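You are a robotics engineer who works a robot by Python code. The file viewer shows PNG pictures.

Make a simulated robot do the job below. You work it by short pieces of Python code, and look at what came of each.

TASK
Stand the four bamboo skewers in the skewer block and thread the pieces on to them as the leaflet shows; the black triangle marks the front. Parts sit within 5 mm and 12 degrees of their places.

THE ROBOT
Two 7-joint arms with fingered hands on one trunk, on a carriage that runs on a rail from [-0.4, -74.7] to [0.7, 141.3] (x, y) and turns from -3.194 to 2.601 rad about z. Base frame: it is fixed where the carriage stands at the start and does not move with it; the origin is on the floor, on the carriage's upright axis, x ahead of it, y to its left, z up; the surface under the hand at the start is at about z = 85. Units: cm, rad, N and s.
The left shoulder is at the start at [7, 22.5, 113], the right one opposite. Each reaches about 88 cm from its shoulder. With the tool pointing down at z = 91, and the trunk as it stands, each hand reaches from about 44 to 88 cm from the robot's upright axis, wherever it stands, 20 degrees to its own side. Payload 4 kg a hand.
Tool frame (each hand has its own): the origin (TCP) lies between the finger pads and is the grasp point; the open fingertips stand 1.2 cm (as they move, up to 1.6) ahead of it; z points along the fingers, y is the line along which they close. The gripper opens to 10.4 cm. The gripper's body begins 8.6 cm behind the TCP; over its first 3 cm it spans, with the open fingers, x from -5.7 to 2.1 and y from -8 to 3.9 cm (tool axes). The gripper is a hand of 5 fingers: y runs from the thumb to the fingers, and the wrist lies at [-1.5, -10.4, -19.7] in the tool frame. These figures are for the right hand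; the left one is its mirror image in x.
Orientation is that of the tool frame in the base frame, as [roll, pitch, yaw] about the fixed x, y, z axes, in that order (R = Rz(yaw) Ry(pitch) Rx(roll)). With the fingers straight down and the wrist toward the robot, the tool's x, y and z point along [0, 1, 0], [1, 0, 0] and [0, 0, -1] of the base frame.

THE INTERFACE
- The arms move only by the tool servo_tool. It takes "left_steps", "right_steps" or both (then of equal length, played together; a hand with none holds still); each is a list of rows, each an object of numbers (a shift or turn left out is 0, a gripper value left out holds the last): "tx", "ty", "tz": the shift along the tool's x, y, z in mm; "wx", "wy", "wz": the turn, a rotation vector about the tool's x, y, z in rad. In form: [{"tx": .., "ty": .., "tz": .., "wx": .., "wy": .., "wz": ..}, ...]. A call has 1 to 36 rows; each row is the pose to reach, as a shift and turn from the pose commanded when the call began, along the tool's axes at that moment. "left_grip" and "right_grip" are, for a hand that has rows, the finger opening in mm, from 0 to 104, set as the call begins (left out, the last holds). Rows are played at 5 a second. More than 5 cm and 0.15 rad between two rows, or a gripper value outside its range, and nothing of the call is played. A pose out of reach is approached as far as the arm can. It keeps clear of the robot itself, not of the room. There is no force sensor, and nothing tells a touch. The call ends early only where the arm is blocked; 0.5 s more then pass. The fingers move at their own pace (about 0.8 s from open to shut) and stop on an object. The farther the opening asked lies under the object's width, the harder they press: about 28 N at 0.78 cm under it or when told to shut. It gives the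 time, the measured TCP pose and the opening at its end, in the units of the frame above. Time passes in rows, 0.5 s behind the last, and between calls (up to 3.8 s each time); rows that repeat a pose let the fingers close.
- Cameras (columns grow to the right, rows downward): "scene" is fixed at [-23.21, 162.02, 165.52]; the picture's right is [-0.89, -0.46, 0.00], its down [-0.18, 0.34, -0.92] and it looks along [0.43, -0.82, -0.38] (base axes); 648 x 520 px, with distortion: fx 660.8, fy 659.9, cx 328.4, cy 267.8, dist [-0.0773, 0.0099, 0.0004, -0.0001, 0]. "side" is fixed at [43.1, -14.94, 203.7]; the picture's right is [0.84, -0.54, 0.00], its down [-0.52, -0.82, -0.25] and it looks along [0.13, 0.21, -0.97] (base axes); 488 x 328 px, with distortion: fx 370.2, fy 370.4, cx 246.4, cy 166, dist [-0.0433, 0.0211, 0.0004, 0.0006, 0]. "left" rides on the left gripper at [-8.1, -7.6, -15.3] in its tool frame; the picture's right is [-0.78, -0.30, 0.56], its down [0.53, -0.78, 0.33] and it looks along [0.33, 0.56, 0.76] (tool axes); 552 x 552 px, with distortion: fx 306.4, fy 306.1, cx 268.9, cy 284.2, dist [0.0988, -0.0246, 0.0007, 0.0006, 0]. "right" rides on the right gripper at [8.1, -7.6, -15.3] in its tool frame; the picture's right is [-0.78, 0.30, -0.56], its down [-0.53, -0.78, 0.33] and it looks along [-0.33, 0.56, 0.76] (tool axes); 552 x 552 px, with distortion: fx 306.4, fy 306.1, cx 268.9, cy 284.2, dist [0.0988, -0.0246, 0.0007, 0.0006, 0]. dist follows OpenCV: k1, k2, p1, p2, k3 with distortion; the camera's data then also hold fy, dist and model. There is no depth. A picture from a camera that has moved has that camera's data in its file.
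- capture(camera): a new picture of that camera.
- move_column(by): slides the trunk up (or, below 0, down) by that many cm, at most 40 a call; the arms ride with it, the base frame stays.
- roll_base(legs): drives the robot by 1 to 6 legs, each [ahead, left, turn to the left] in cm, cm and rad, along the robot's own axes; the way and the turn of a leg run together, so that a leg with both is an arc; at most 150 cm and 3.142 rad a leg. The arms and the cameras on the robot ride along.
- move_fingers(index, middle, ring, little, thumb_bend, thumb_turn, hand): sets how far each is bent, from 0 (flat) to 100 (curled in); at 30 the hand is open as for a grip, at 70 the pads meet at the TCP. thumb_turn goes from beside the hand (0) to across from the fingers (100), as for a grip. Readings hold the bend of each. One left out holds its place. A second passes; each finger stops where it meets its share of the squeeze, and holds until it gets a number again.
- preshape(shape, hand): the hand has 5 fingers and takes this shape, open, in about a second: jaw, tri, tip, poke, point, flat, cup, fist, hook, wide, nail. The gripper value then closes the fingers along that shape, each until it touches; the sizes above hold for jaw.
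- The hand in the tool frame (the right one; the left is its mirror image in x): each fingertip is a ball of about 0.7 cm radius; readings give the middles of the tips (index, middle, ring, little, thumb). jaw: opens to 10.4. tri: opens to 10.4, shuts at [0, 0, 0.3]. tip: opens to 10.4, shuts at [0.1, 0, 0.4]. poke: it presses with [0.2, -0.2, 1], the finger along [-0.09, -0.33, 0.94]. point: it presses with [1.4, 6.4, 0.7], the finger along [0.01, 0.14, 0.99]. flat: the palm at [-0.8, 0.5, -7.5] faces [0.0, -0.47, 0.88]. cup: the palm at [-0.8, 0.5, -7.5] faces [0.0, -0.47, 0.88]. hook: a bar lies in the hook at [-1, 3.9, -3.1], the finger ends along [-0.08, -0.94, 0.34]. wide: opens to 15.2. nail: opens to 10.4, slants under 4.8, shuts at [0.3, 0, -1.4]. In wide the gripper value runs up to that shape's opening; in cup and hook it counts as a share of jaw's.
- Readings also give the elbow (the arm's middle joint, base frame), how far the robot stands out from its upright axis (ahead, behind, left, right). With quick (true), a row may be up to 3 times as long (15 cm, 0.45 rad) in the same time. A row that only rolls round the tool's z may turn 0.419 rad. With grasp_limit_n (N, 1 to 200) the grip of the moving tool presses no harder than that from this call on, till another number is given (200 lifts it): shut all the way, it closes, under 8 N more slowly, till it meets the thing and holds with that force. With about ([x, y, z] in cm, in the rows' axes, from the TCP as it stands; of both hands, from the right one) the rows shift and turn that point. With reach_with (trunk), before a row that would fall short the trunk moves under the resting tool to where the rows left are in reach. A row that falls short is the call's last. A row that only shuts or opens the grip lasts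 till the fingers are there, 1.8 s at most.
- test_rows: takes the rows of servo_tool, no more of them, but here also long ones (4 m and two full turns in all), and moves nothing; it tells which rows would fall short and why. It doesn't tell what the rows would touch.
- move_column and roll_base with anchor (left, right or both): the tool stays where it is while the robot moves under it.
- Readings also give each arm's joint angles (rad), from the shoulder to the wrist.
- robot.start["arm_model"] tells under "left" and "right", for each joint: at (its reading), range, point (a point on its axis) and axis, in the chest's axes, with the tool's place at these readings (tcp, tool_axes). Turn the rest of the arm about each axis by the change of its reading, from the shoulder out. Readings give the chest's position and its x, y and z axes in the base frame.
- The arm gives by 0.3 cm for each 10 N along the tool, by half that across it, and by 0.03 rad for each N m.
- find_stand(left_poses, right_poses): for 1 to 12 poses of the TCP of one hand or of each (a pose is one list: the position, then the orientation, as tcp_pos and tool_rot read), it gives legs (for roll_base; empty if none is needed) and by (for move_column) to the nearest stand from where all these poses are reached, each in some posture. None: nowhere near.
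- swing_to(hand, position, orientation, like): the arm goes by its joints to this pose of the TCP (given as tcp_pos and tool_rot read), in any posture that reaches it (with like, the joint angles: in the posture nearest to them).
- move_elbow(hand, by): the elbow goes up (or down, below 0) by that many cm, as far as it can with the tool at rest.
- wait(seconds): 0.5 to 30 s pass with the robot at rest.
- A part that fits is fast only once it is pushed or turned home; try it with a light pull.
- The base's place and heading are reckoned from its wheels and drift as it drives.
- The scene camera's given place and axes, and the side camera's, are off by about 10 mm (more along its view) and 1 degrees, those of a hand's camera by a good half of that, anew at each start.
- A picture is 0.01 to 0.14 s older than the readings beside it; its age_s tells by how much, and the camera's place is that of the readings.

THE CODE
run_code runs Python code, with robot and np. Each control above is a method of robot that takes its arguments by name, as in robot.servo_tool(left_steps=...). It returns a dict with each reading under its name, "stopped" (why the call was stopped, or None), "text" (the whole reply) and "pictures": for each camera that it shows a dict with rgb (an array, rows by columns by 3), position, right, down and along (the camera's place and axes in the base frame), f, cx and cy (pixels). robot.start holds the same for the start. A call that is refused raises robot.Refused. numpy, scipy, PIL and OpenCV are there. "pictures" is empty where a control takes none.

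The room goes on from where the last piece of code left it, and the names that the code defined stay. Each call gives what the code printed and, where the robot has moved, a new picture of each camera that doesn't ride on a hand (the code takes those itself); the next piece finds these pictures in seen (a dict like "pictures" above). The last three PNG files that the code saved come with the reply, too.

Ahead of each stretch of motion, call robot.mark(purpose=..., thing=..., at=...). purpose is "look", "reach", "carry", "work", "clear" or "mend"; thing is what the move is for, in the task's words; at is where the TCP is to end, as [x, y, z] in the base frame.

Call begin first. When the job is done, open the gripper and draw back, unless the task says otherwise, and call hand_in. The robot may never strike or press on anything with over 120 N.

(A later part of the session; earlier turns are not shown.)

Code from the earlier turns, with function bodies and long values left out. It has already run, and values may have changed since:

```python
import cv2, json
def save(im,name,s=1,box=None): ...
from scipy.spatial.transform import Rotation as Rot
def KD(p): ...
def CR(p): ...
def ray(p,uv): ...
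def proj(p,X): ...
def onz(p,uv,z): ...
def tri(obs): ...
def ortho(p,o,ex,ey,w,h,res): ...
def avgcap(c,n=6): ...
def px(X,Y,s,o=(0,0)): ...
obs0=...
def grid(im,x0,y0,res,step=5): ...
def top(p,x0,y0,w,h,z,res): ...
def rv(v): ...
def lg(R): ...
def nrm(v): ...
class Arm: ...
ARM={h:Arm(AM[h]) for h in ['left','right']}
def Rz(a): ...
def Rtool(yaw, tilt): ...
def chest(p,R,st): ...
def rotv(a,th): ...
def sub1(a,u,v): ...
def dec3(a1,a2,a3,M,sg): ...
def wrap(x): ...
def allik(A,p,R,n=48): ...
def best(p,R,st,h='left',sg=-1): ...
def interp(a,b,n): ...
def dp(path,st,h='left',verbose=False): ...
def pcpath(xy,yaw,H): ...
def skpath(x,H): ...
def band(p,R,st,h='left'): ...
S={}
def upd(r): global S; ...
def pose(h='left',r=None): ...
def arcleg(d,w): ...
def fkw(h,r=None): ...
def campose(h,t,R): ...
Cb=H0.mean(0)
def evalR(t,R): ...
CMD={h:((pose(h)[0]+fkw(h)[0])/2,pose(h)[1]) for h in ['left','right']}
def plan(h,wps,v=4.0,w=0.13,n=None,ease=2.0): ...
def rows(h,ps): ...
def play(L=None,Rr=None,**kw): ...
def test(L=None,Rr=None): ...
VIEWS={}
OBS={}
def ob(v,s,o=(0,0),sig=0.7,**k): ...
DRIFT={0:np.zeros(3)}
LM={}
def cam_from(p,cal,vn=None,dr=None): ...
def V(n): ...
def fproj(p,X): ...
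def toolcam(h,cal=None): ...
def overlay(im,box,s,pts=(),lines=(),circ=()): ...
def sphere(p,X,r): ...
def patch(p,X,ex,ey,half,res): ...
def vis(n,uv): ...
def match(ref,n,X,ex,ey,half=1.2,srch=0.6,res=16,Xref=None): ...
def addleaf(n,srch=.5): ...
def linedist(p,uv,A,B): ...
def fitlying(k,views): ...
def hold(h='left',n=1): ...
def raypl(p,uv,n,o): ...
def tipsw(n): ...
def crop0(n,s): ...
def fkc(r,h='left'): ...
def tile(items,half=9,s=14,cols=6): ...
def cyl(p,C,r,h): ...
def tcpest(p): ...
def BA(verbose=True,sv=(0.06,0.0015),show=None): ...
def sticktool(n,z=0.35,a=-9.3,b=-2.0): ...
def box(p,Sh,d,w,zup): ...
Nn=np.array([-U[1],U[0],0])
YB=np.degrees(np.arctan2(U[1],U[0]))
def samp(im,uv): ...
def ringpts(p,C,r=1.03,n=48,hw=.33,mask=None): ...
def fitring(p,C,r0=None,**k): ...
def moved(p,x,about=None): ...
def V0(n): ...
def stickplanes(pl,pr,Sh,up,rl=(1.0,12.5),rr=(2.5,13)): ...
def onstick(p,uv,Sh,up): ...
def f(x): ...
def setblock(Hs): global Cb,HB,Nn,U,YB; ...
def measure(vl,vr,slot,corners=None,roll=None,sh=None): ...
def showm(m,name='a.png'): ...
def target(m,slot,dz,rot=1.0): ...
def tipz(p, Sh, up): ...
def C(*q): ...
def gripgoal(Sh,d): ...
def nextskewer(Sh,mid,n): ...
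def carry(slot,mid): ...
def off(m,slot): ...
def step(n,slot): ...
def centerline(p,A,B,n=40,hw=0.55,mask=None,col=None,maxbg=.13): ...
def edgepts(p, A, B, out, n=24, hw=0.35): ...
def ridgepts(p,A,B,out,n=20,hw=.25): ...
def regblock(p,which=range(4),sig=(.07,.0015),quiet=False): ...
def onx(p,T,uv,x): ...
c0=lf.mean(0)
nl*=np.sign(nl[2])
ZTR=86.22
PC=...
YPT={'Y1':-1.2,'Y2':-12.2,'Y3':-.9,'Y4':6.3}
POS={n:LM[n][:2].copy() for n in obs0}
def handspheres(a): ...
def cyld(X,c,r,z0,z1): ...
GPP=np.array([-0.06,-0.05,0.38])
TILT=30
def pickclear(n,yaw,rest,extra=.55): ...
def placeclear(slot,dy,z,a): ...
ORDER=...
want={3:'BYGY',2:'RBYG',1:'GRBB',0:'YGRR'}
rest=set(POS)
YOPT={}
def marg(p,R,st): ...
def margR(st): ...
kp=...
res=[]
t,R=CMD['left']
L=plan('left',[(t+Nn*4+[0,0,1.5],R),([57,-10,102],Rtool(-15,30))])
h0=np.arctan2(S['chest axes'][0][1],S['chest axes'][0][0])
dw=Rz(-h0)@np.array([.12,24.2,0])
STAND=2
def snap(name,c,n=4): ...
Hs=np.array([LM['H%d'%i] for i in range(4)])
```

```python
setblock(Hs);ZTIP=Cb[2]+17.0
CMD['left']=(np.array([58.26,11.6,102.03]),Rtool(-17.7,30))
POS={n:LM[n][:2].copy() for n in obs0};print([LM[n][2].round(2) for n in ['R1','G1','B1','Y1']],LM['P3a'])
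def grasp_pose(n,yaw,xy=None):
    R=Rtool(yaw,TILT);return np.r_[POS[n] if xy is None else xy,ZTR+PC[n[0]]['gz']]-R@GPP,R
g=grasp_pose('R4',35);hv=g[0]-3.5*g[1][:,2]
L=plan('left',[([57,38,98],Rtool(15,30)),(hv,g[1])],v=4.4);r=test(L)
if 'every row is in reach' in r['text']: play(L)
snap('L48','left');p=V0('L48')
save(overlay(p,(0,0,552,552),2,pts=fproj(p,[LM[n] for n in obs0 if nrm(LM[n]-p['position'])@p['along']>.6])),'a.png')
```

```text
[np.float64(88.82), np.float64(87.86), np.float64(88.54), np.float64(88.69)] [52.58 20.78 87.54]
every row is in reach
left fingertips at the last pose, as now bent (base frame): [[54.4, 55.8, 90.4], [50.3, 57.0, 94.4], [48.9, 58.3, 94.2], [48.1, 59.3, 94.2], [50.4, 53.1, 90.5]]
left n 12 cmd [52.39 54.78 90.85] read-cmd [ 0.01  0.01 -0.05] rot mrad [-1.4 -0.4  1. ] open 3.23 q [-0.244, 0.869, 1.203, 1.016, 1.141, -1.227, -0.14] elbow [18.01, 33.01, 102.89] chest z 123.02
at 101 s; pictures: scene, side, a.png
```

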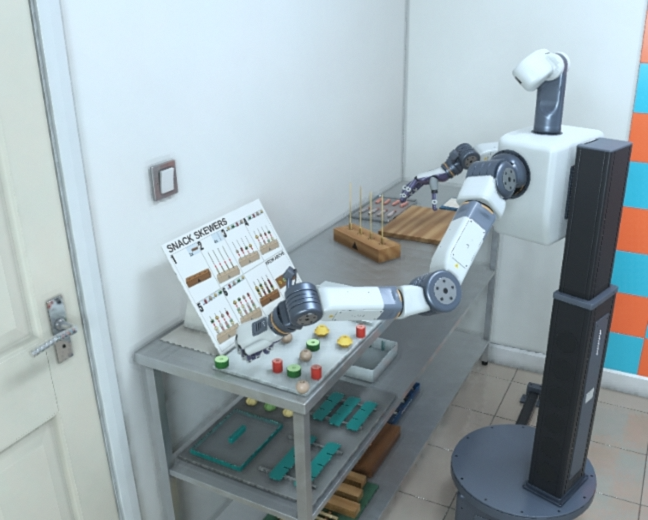

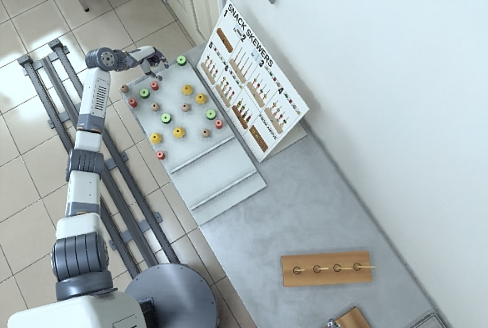

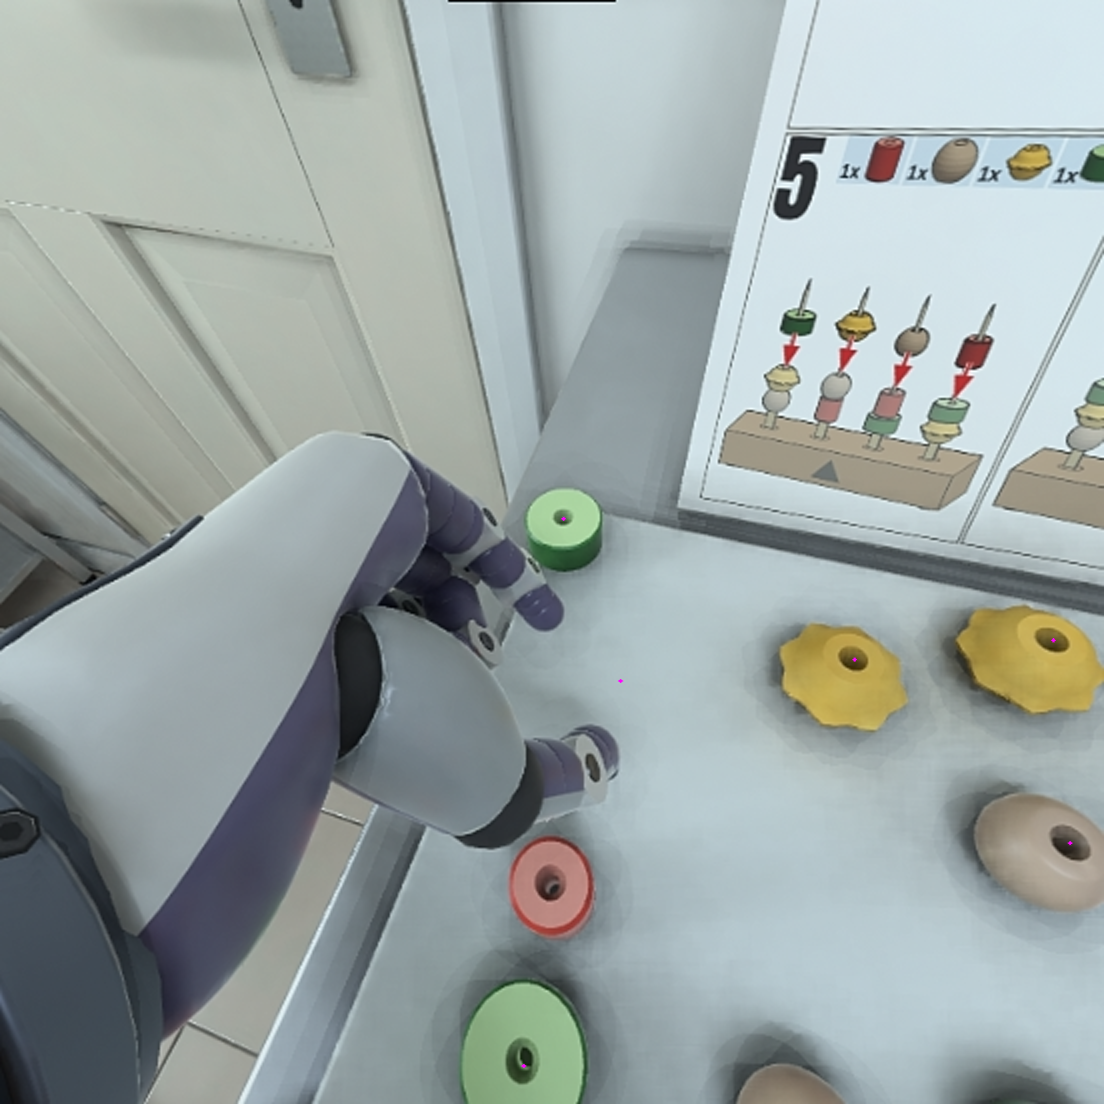

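```python
snap('L49','left',6);snap('si49','side',8);snap('sc49','scene',8);snap('R49','right',6)
p=V0('L49')
def topring(n,xy=None,r=None,z=None):
    k=PC[n[0]];xy=POS[n] if xy is None else xy;a=np.linspace(0,2*np.pi,40);r=r or k['r'];z=z or ZTR+k['h']
    return np.c_[xy[0]+r*np.cos(a),xy[1]+r*np.sin(a),np.full(40,z)]
print(PC)
ls=[];pts=[]
for n in POS:
    X=np.r_[POS[n],ZTR+PC[n[0]]['h']]
    if ((X-p['position'])@p['along'])>3: pts.append(fproj(p,X)[0])
pts=[q for q in pts if -200<q[0]<800 and -200<q[1]<800]
save(overlay(p,(0,0,552,552),2,pts),'a.png')
p=V0('si49');pts=[fproj(p,np.r_[POS[n],ZTR+PC[n[0]]['h']])[0] for n in POS];b=np.r_[np.min(pts,0)-15,np.max(pts,0)+15]
save(overlay(p,b,8,pts),'b.png')
p=V0('sc49');pts=[fproj(p,np.r_[POS[n],ZTR+PC[n[0]]['h']])[0] for n in POS];b=np.r_[np.min(pts,0)-25,np.max(pts,0)+25]
save(overlay(p,b,5,pts),'c.png')
print({k:v for k,v in S.items() if k not in('pictures','text')})
```

```text
{'R': {'r': 1.2, 'h': 2.6, 'g': 1.2, 'gz': 1.3}, 'G': {'r': 1.6, 'h': 1.62, 'g': 1.6, 'gz': 0.92}, 'B': {'r': 1.4, 'h': 2.33, 'g': 1.4, 'gz': 1.17}, 'Y': {'r': 2.0, 'h': 2.45, 'g': 1.75, 'gz': 1.22}}
{'stopped': None, 'time_s': 101.1, 'left_tcp_pos': [52.4, 54.79, 90.8], 'left_tool_rot': [-3.141, 0.525, 2.183], 'left_opening': 3.23, 'left_shape': 'tip', 'left_bend': [56.0, 93.0, 95.0, 96.0, 57.0, 100.0], 'left_fingertips': [[-0.01, 2.36, 0.43], [0.88, -0.31, -4.7], [2.48, -0.73, -5.47], [3.71, -0.78, -6.17], [0.06, -2.5, 0.25]], 'left_joint angles': [-0.244, 0.869, 1.203, 1.016, 1.141, -1.227, -0.14], 'left_elbow': [18.01, 33.01, 102.89], 'right_tcp_pos': [47.85, -38.93, 100.02], 'right_tool_rot': [2.981, -0.48, 1.658], 'right_opening': 10.38, 'right_shape': 'jaw', 'right_bend': [30.0, 30.0, 30.0, 30.0, 30.0, 97.0], 'right_fingertips': [[0.64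, 5.83, 0.24], [-1.12, 5.93, 0.39], [-2.8, 5.81, 0.01], [-4.25, 5.72, -1.92], [-0.07, -5.89, 0.28]], 'right_joint angles': [1.288, 0.979, -1.473, 2.012, -2.051, 0.634, -2.161], 'right_elbow': [9.68, -69.07, 117.17], "left joints allow a turn about the tool's z of": [0.698, -1.92], 'trunk travel left (down, up)': [-72.5, 21.5], 'robot x, y, heading': [-0.16, -13.55, -0.32], 'stands out': [61.5, 66.1, 172.2, 83.1], 'chest position': [-0.13, -13.57, 123.02], 'chest axes': [[0.9505, -0.3107, -0.0001], [0.3107, 0.9505, 0.0], [0.0001, 0.0, 1.0]]}
at 101 s; pictures: a.png, b.png, c.png
```

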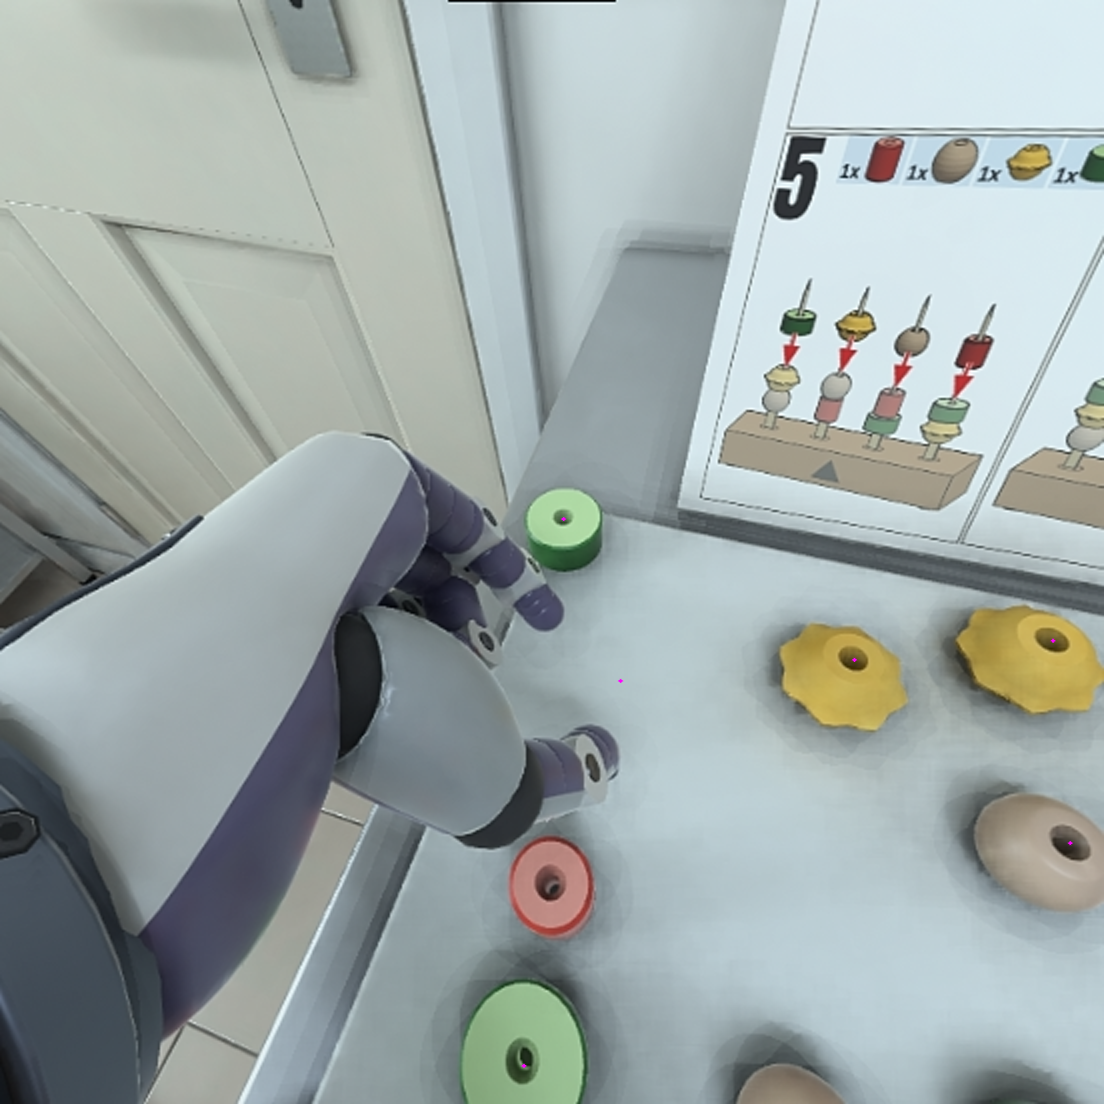

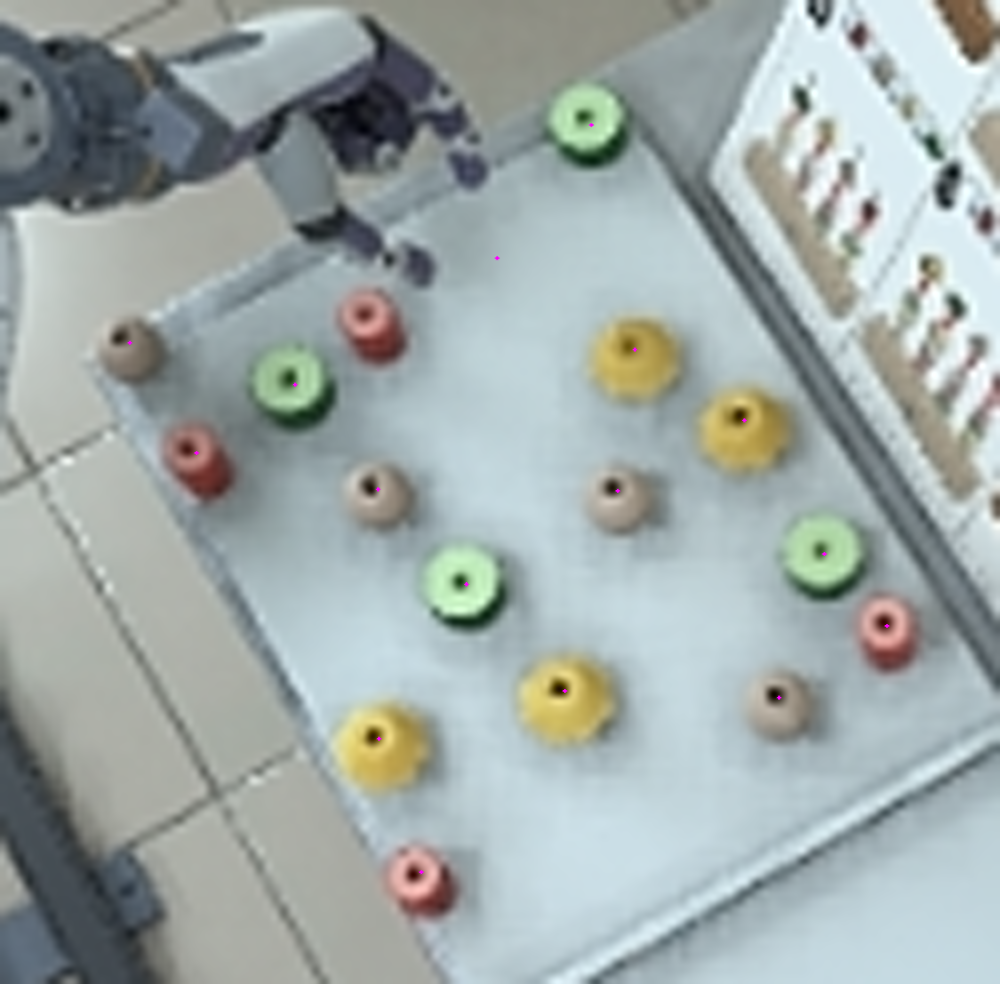

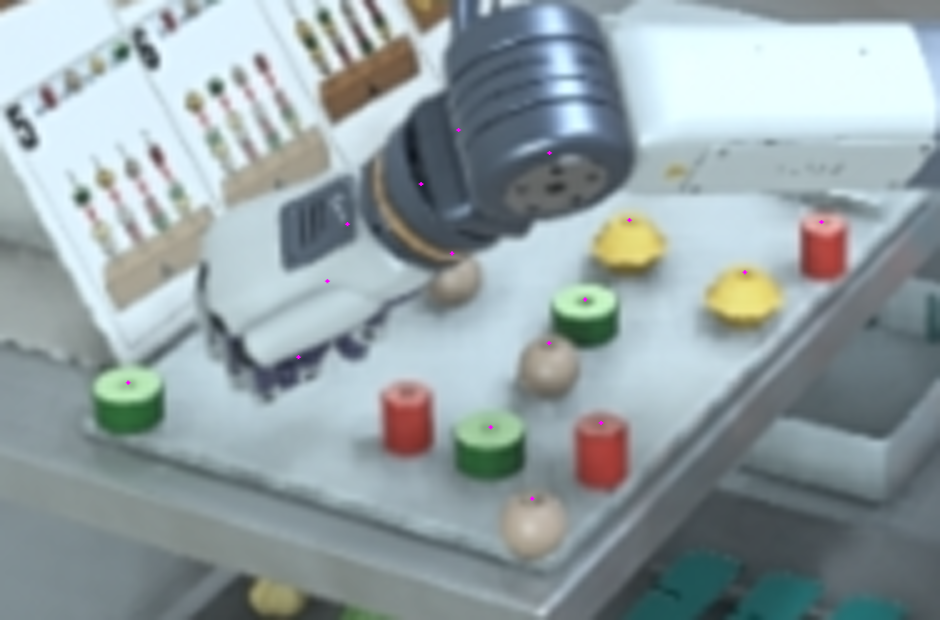

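```python
print([(k,v['cam']) for k,v in VIEWS.items()])
p=V0('si49');pts=[fproj(p,np.r_[POS[n],ZTR+PC[n[0]]['h']])[0] for n in POS];b=np.r_[np.min(pts,0)-15,np.max(pts,0)+15]
ims=[]
ks=[k for k,v in VIEWS.items() if v['cam']=='side']
for k in ks:
    o=overlay(VIEWS[k],b,3,[fproj(p,np.r_[POS['R4'],88.82])[0]]).copy();cv2.putText(o,k,(5,20),0,.7,(255,0,0),2);ims.append(o)
while len(ims)%4: ims.append(ims[0]*0)
save(np.vstack([np.hstack(ims[i:i+4]) for i in range(0,len(ims),4)]),'a.png')
print(onz(V0('L49'),px(551,883,2),88.82),POS['R4'],LM.get('R4'))
```

```text
[('L1', 'left'), ('L2', 'left'), ('R2', 'right'), ('L0', 'left'), ('R0', 'right'), ('side', 'side'), ('scene', 'scene'), ('L3', 'left'), ('L4', 'left'), ('L5', 'left'), ('L6', 'left'), ('sc6', 'scene'), ('si6', 'side'), ('L7', 'left'), ('sc7', 'scene'), ('si7', 'side'), ('L8', 'left'), ('sc8', 'scene'), ('si8', 'side'), ('L9', 'left'), ('L10', 'left'), ('L11', 'left'), ('L12', 'left'), ('sc12', 'scene'), ('si12', 'side'), ('L13', 'left'), ('L14', 'left'), ('L15', 'left'), ('L16', 'left'), ('L17', 'left'), ('R17', 'right'), ('L18', 'left'), ('R18', 'right'), ('L18b', 'left'), ('R18b', 'right'), ('L19', 'left'), ('R19', 'right'), ('L20', 'left'), ('R20', 'right'), ('L21', 'left'), ('R21', 'right'), ('L22', 'left'), ('R22', 'right'), ('L23', 'left'), ('R23', 'right'), ('L24', 'left'), ('R24', 'right'), ('L25', 'left'), ('R25', 'right'), ('L26', 'left'), ('L27', 'left'), ('R27', 'right'), ('L28', 'left'), ('R28', 'right'), ('L29', 'left'), ('R29', 'right'), ('L30', 'left'), ('R30', 'right'), ('L31', 'left'), ('R31', 'right'), ('si31', 'side'), ('L32', 'left'), ('R32', 'right'), ('L33', 'left'), ('L34', 'left'), ('R34', 'right'), ('L35', 'left'), ('R35', 'right'), ('L36', 'left'), ('R36', 'right'), ('L37', 'left'), ('R37',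 'right'), ('L38', 'left'), ('R38', 'right'), ('L39', 'left'), ('R39', 'right'), ('L40', 'left'), ('L41', 'left'), ('R41', 'right'), ('L42', 'left'), ('R42', 'right'), ('L43', 'left'), ('R43', 'right'), ('L44', 'left'), ('R44', 'right'), ('L45', 'left'), ('R45', 'right'), ('R46', 'right'), ('L47', 'left'), ('R47', 'right'), ('si47', 'side'), ('sc47', 'scene'), ('L48', 'left'), ('L49', 'left'), ('si49', 'side'), ('sc49', 'scene'), ('R49', 'right')]
[[47.13 53.56 88.82]] [53.49 53.12] [53.49 53.12 88.82]
at 101 s; pictures: a.png
```

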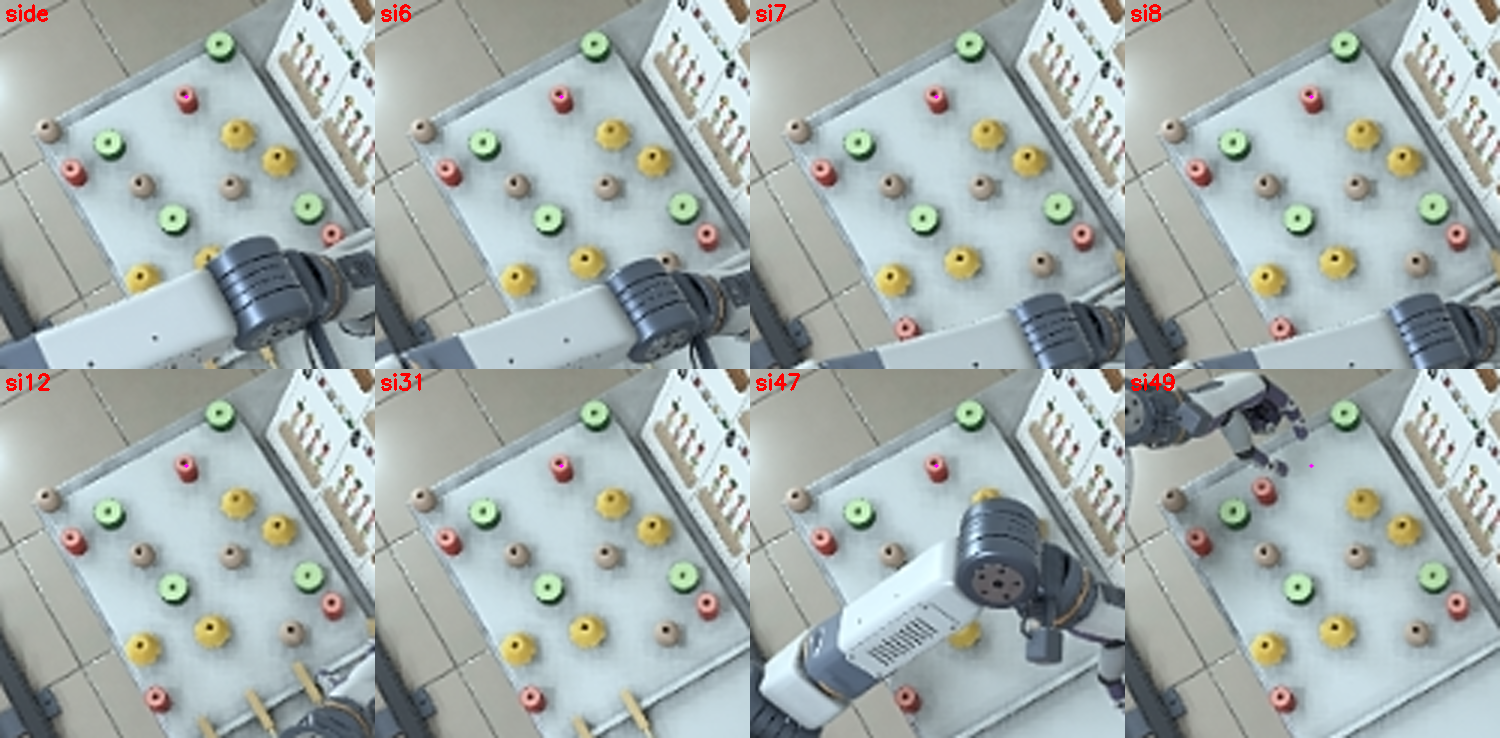

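```python
print(len(L))
h=handspheres(2.4)
for t,R in L:
    X=t+h[:,:3]@R.T
    d=cyld(X,np.array([53.49,53.12]),1.2,ZTR,88.82)-h[:,3]
    print(t.round(1),Rot.from_matrix(R).as_euler('xyz').round(2),'clear R4',d.min().round(1),d.argmin()//6,'lowest',(X[:,2]-h[:,3]).min().round(1))
print(VIEWS['L47']['S'])
print(robot.start['arm_model']['left'])
```

```text
12
[ 58.3  13.2 102. ] [3.14 0.52 1.3 ] clear R4 33.8 14 lowest 101.0
[ 58.2  16.8 101.8] [3.14 0.52 1.38] clear R4 31.3 14 lowest 100.8
[ 58.1  21.3 101.3] [3.14 0.52 1.47] clear R4 27.9 13 lowest 100.3
[ 57.9  25.7 100.6] [3.14 0.52 1.57] clear R4 24.1 13 lowest 99.6
[57.6 30.  99.8] [3.14 0.52 1.66] clear R4 20.1 8 lowest 98.8
[57.3 34.3 98.9] [3.14 0.52 1.75] clear R4 16.1 8 lowest 97.9
[57.  38.4 97.9] [-3.14  0.52  1.84] clear R4 12.6 8 lowest 96.9
[56.3 42.5 96.6] [3.14 0.52 1.93] clear R4 9.4 8 lowest 95.6
[55.3 46.5 95. ] [-3.14  0.52  2.01] clear R4 7.0 7 lowest 94.0
[54.  50.5 93.2] [-3.14  0.52  2.09] clear R4 3.8 0 lowest 92.2
[52.9 53.5 91.6] [3.14 0.52 2.15] clear R4 1.9 0 lowest 90.6
[52.4 54.8 90.9] [3.14 0.52 2.18] clear R4 1.8 3 lowest 89.8
{'stopped': None, 'time_s': 98.2, 'left_tcp_pos': [58.11, 11.61, 102.04], 'left_tool_rot': [3.137, 0.528, 1.26], 'left_opening': 3.23, 'left_shape': 'tip', 'left_bend': [56.0, 93.0, 95.0, 96.0, 57.0, 100.0], 'left_fingertips': [[-0.01, 2.36, 0.43], [0.88, -0.31, -4.7], [2.48, -0.73, -5.47], [3.71, -0.78, -6.17], [0.06, -2.5, 0.25]], 'left_joint angles': [0.044, 0.876, 0.468, 1.845, 1.379, -1.466, 0.22], 'left_elbow': [24.47, 30.29, 102.16], 'right_tcp_pos': [47.95, -38.81, 100.04], 'right_tool_rot': [2.981, -0.48, 1.658], 'right_opening': 10.38, 'right_shape': 'jaw', 'right_bend': [30.0, 30.0, 30.0, 30.0, 30.0, 97.0], 'right_fingertips': [[0.64, 5.83, 0.24], [-1.12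, 5.93, 0.39], [-2.8, 5.81, 0.01], [-4.25, 5.72, -1.92], [-0.07, -5.89, 0.28]], 'right_joint angles': [1.288, 0.979, -1.473, 2.012, -2.051, 0.634, -2.161], 'right_elbow': [9.68, -69.07, 117.17], 'trunk travel left (down, up)': [-72.5, 21.5], 'robot x, y, heading': [-0.15, -13.54, -0.32], 'stands out': [61.4, 66.1, 172.2, 83.1], 'chest position': [0.02, -13.54, 123.0], 'chest axes': [[0.9505, -0.3107, 0.0003], [0.3107, 0.9505, -0.0003], [-0.0002, 0.0004, 1.0]]}
{'at': [1.39155, 1.00671, -0.43651, 1.7764, 1.21824, -2.0101, 0.45029], 'range': [[-1.15192, 2.96706], [-0.40143, 2.56563], [-2.56563, 2.56563], [0.03491, 2.51327], [-2.86234, 2.86234], [-2.00713, 2.00713], [-3.00197, 3.00197]], 'point': [[7.0, 15.5, 0.0], [7.0, 22.5, 0.0], [12.36, 31.12, -0.97], [25.91, 50.78, -1.58], [31.19, 48.31, 7.07], [39.79, 39.74, 25.13], [43.1, 39.74, 20.74]], 'axis': [[0.0, -1.0, 0.0], [0.1783, 0.0, 0.984], [-0.526, -0.8451, 0.0953], [0.6782, -0.4845, -0.5525], [-0.395, 0.3937, -0.83], [-0.3474, -0.9004, -0.2618], [-0.6018, 0.0, 0.7987]], 'slides': [False, False, False, False, False, False, False], 'tcp': [50.23, 38.24, 5.4], 'tool_axes': [[-0.0002, 1.0, -0.0001], [1.0, 0.0002, -0.0001], [-0.0001, -0.0001, -1.0]]}
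at 101 s; pictures: none, as the robot has not moved
```

```python
from scipy.ndimage import map_coordinates, gaussian_filter
def basis(ax):
    e1=nrm(np.cross([0,1.,0],ax));return e1,np.cross(ax,e1)
def findring(p,X0,ax=np.array([0,0,1.]),rs=np.arange(.32,.5,.02),search=.7,sign=1,dr=.06,sat=.25):
    e1,e2=basis(ax);g=np.log(p['rgb'].astype(float)@[.3,.55,.15]+15)
    res=.02;H=search+rs.max()+.2;a=np.arange(-H,H+1e-6,res);A,B=np.meshgrid(a,a)
    uv=fproj(p,X0+A.reshape(-1,1)*e1+B.reshape(-1,1)*e2);I=map_coordinates(g,[uv[:,1],uv[:,0]],order=1,mode='nearest').reshape(A.shape)
    th=np.linspace(0,2*np.pi,32,endpoint=False);c,s=np.cos(th),np.sin(th)
    def sc(cx,cy,r):
        f=lambda rr:map_coordinates(I,[(cy[...,None]+rr*s+H)/res,(cx[...,None]+rr*c+H)/res],order=1,mode='nearest')
        return np.tanh(sign*(f(r+dr)-f(r-dr))/sat).mean(-1)
    c0_=np.zeros(2)
    for span,st in ((search,.05),(.06,.01)):
        a=np.arange(-span,span+1e-6,st);CX,CY=np.meshgrid(a+c0_[0],a+c0_[1]);Sx=np.array([sc(CX,CY,r) for r in rs])
        k=np.unravel_index(Sx.argmax(),Sx.shape);c0_=np.array([CX[k[1:]],CY[k[1:]]]);r=rs[k[0]];best=Sx.max()
    return X0+c0_[0]*e1+c0_[1]*e2,r,best
def ring3(X,r,ax=np.array([0,0,1.]),n=40):
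    e1,e2=basis(ax);a=np.linspace(0,2*np.pi,n)[:,None];return X+r*(np.cos(a)*e1+np.sin(a)*e2)
ZT={'R':88.82,'G':87.86,'B':88.54,'Y':88.69}
POS['R4']=np.array([47.13,53.56])
p=V0('L49');ims=[]
for n in ['R4','G3','G4','Y2','Y1','B2']:
    X,r,s=findring(p,np.r_[POS[n],ZT[n[0]]]);print(n,X,X[:2]-POS[n],r,s)
    u=fproj(p,X)[0].round();ims.append(overlay(p,(u[0]-40,u[1]-40,u[0]+40,u[1]+40),5,[fproj(p,X)[0]],[fproj(p,ring3(X,r))]))
save(np.vstack([np.hstack(ims[:3]),np.hstack(ims[3:])]),'a.png')
rest=list(POS)
print([(y,round(pickclear('R4',y,rest),2)) for y in range(20,100,10)])
```

```text
R4 [47.11 53.59 88.82] [-0.02  0.03] 0.4400000000000001 0.9064403548775891
G3 [43.24 53.28 87.86] [0.03 0.14] 0.38000000000000006 0.9502117890871773
G4 [60.35 57.27 87.86] [0.07 0.05] 0.4000000000000001 0.8505348247220414
Y2 [56.43 46.15 88.69] [0.03 0.04] 0.4200000000000001 0.9195971477195932
Y1 [58.71 40.71 88.69] [0.01 0.04] 0.4200000000000001 0.9547922736164774
B2 [52.56 40.81 88.54] [0.02 0.  ] 0.4200000000000001 0.9458474240298318
[(20, np.float64(-0.74)), (30, np.float64(-0.67)), (40, np.float64(-0.38)), (50, np.float64(-0.06)), (60, np.float64(0.32)), (70, np.float64(0.74)), (80, np.float64(0.86)), (90, np.float64(0.73))]
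at 101 s; pictures: a.png
```

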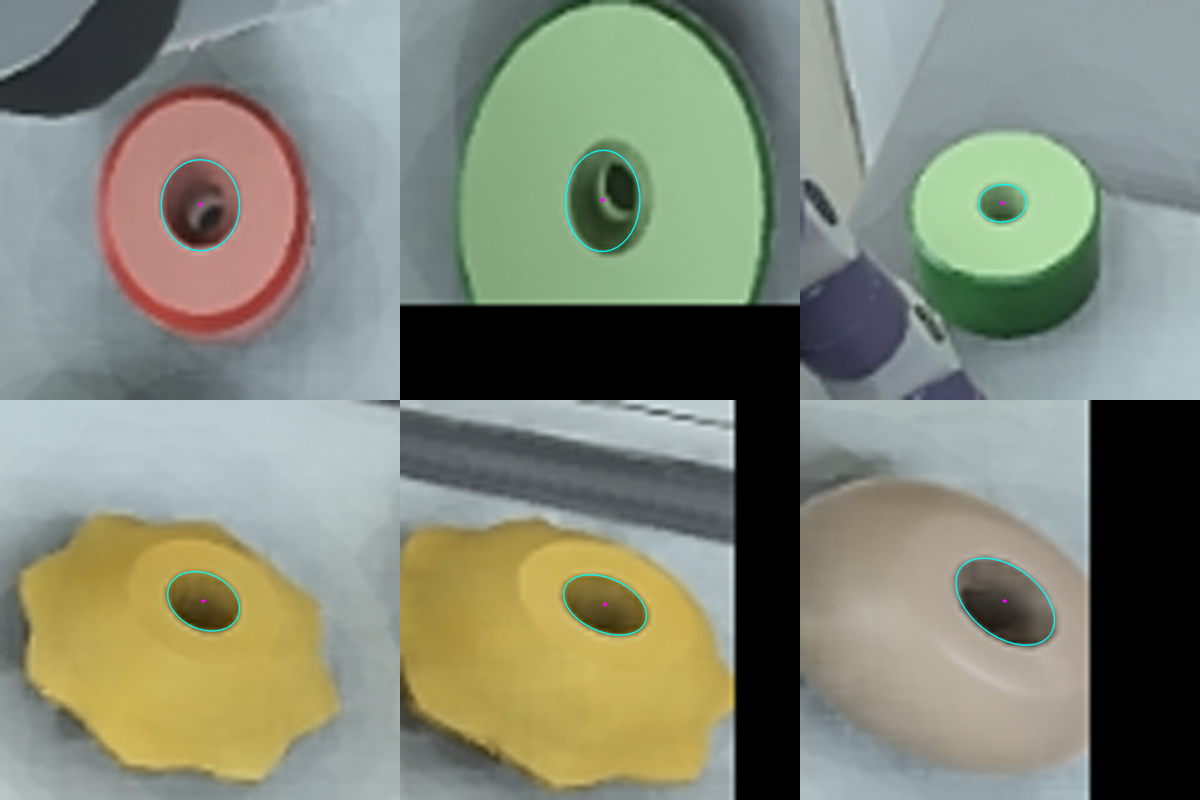

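```python
POS['R4']=np.array([47.11,53.59])
for yaw in (65,70,75):
    t,R=grasp_pose('R4',yaw);L=plan('left',[(t-R[:,2]*3.8,R),(t,R)],v=2.5,w=.12);r=robot.test_rows(left_steps=rows('left',L));print(yaw,len(L),r['text'][:300])
pr=V0('R49');print(pr['position'],pr['along'],Cb,HB,ZTIP)
save(overlay(pr,(0,0,552,552),2,[fproj(pr,np.r_[h[:2],ZTIP])[0] for h in HB]+[fproj(pr,h)[0] for h in HB]),'a.png')
ims=[]
for v,s in (('si49',8),('sc49',6)):
    p=V0(v);pts=[fproj(p,np.r_[h[:2],ZTIP])[0] for h in HB]+[fproj(p,h)[0] for h in HB];b=np.r_[np.min(pts,0)-15,np.max(pts,0)+15]
    save(overlay(p,b,s,pts),'b.png' if v=='si49' else 'c.png')
```

```text
65 9 every row is in reach
left fingertips at the last pose, as now bent (base frame): [[48.1, 55.7, 87.4], [43.9, 54.6, 91.3], [42.1, 55.0, 91.2], [40.8, 55.5, 91.2], [45.9, 51.2, 87.4]]
70 10 every row is in reach
left fingertips at the last pose, as now bent (base frame): [[47.9, 55.7, 87.3], [43.8, 54.4, 91.3], [42.0, 54.6, 91.2], [40.6, 55.0, 91.2], [46.1, 51.2, 87.4]]
75 11 every row is in reach
left fingertips at the last pose, as now bent (base frame): [[47.7, 55.8, 87.4], [43.7, 54.1, 91.3], [41.9, 54.1, 91.2], [40.5, 54.4, 91.2], [46.3, 51.1, 87.5]]
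[ 36.86 -39.23 116.81] [ 0.66  0.06 -0.75] [ 62.22 -27.95  89.78] [[ 54.33 -23.58  89.78]
 [ 59.59 -26.49  89.78]
 [ 64.86 -29.41  89.78]
 [ 70.12 -32.33  89.78]] 106.77895675870298
at 101 s; pictures: scene, side, a.png, b.png, c.png
```

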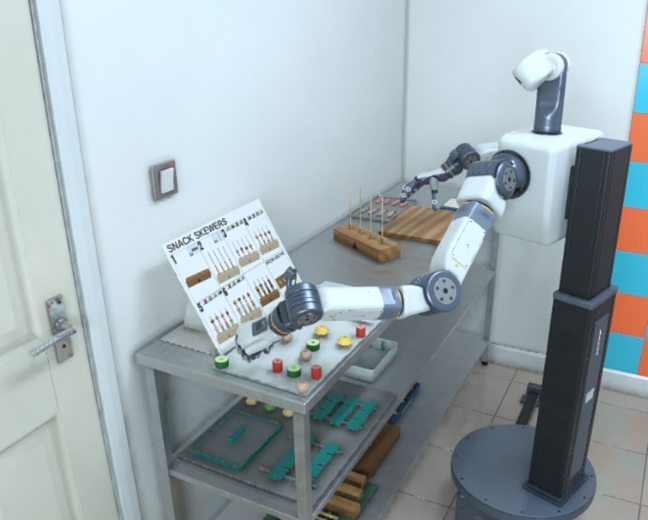

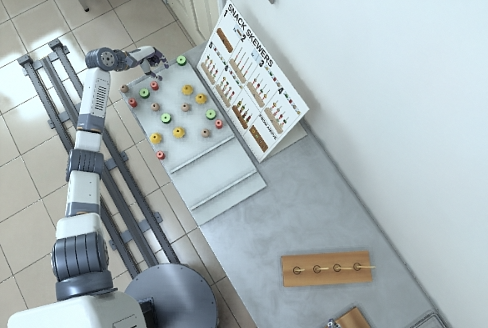

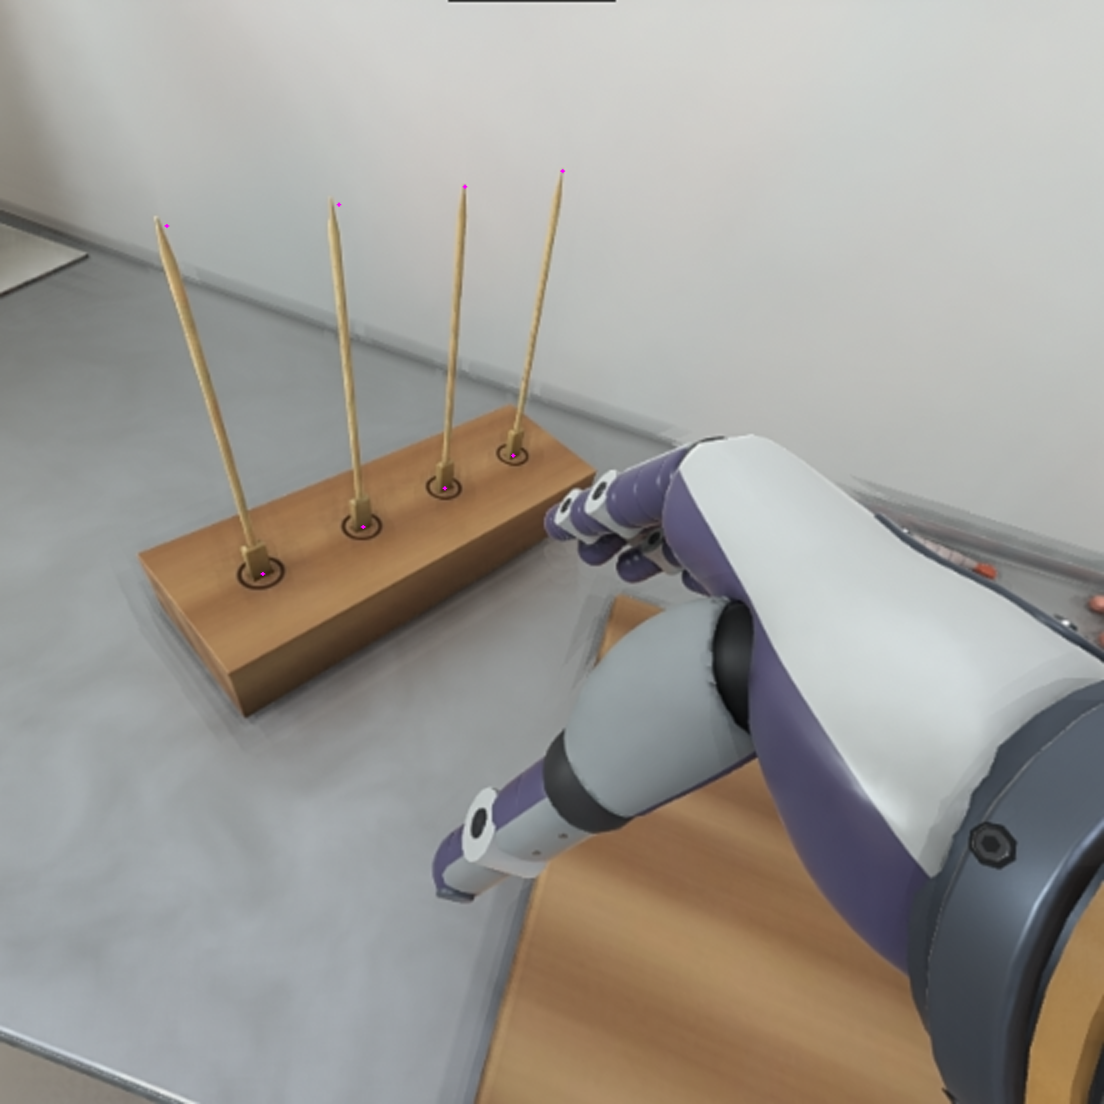

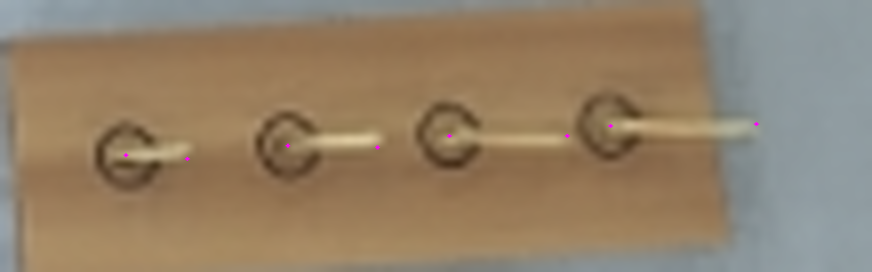

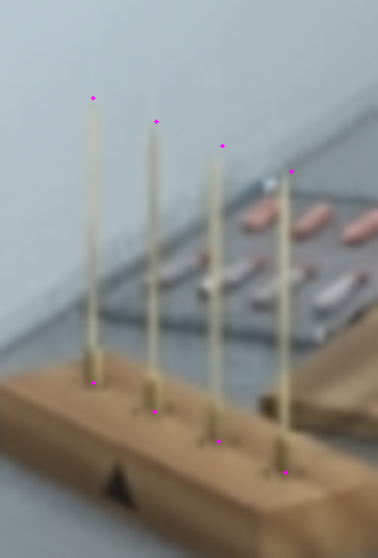

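```python
t,R=grasp_pose('R4',70)
t0,R0=CMD['left']
L=plan('left',[((t0+t-R[:,2]*3.8)/2+[0,0,.7],Rtool(55,30)),(t-R[:,2]*3.6,R),(t,R)],v=1.8,w=.12)
def pathclear(L,a,skip=None,rest=None):
    h=handspheres(a);out=[]
    for t,R in L:
        X=t+h[:,:3]@R.T
        c=min([(cyld(X,POS[o],PC[o[0]]['r'],ZTR,ZT[o[0]])-h[:,3]).min() for o in (REST if rest is None else rest) if o!=skip]+[9])
        c=min(c,np.maximum(np.maximum((X-c0)@nl-h[:,3],X[:,1]-h[:,3]-52.8),10.5-X[:,1]-h[:,3]).min())
        c=min(c,min((cyld(X,HB[i],.2,89,106.8)-h[:,3]).min() for i in range(4)))
        out.append(round(float(c),1))
    return out
REST=list(POS)
print(pathclear(L,2.42))
robot.mark(purpose='reach',thing='red piece',at=[float(x) for x in t])
play(L)
snap('L50','left',4);p=V0('L50');X,r,s=findring(p,np.r_[POS['R4'],88.82],rs=np.array([.42,.44]));tt,RR=pose();print(X,r,s,'tool',RR.T@(X-[0,0,1.3]-tt))
save(overlay(p,(150,220,400,470),4,[fproj(p,X)[0],fproj(p,tt+RR@GPP)[0]]),'a.png')
```

```text
[2.0, 1.9, 1.8, 1.8, 1.8, 1.8, 1.8, 0.9, 0.5, 0.4]
left n 10 cmd [46.9  53.72 87.82] read-cmd [ 0.15 -0.13 -0.14] rot mrad [-2.7  1.6 -3.3] open 3.23 q [-0.314, 0.508, 1.244, 1.55, 0.597, -1.103, 0.62] elbow [11.44, 25.66, 95.55] chest z 123.0
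[47.27 53.5  88.82] 0.42 0.9728307764539503 tool [-0.13 -0.01  0.26]
at 104 s; pictures: scene, side, a.png
```

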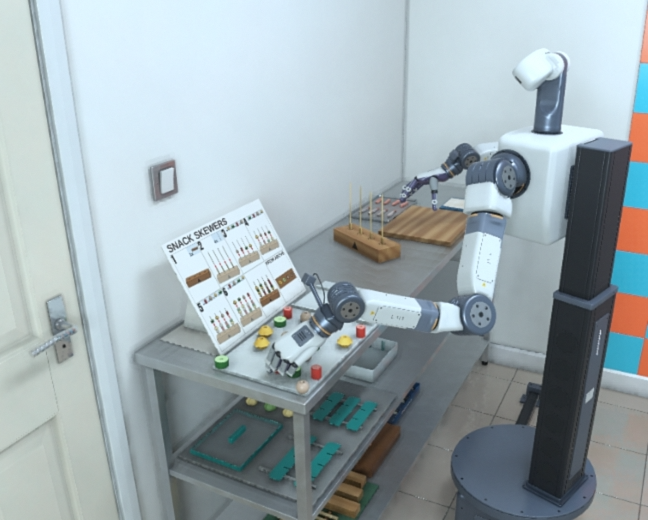

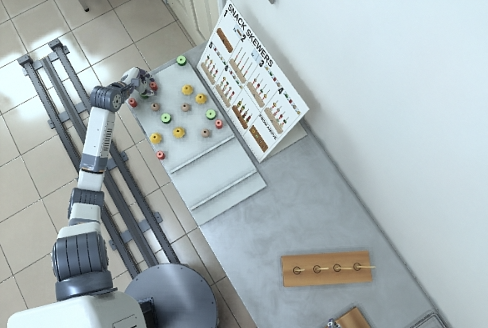

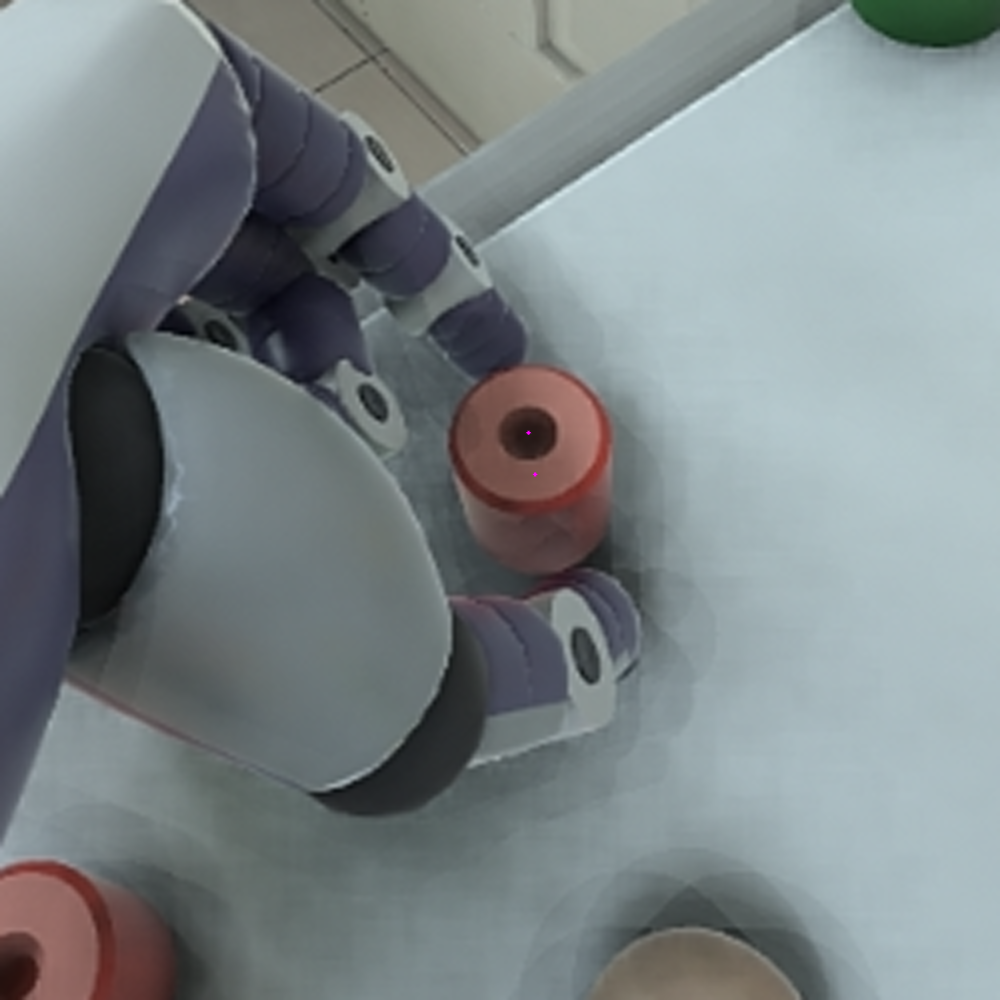

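```python
play(hold(),left_grip=0,grasp_limit_n=5)
print(S['time_s'],S['left_fingertips'],S['left_bend'])
snap('L51','left',4);p=V0('L51');X,r,s=findring(p,np.r_[POS['R4'],88.82],rs=np.array([.42,.44]));tt,RR=pose();print(X,r,s,'tool',RR.T@(X-[0,0,1.3]-tt))
save(overlay(p,(150,220,400,470),4,[fproj(p,X)[0],fproj(p,tt+RR@GPP)[0]]),'a.png')
```

```text
left n 1 cmd [46.9  53.72 87.82] read-cmd [ 0.14 -0.14 -0.14] rot mrad [-2.7  1.6 -3.3] open 2.04 q [-0.314, 0.508, 1.244, 1.55, 0.597, -1.103, 0.621] elbow [11.44, 25.66, 95.55] chest z 123.0
104.9 [[0.06, 1.6, 0.37], [0.93, -0.3, -5.17], [2.5, -0.73, -6.0], [3.66, -0.82, -6.64], [0.01, -1.95, 0.32]] [63.0, 96.0, 98.0, 99.0, 61.0, 100.0]
[47.16 53.41 88.82] 0.42 0.9791185363626722 tool [-0.07 -0.12  0.22]
at 105 s; pictures: scene, side, a.png
```

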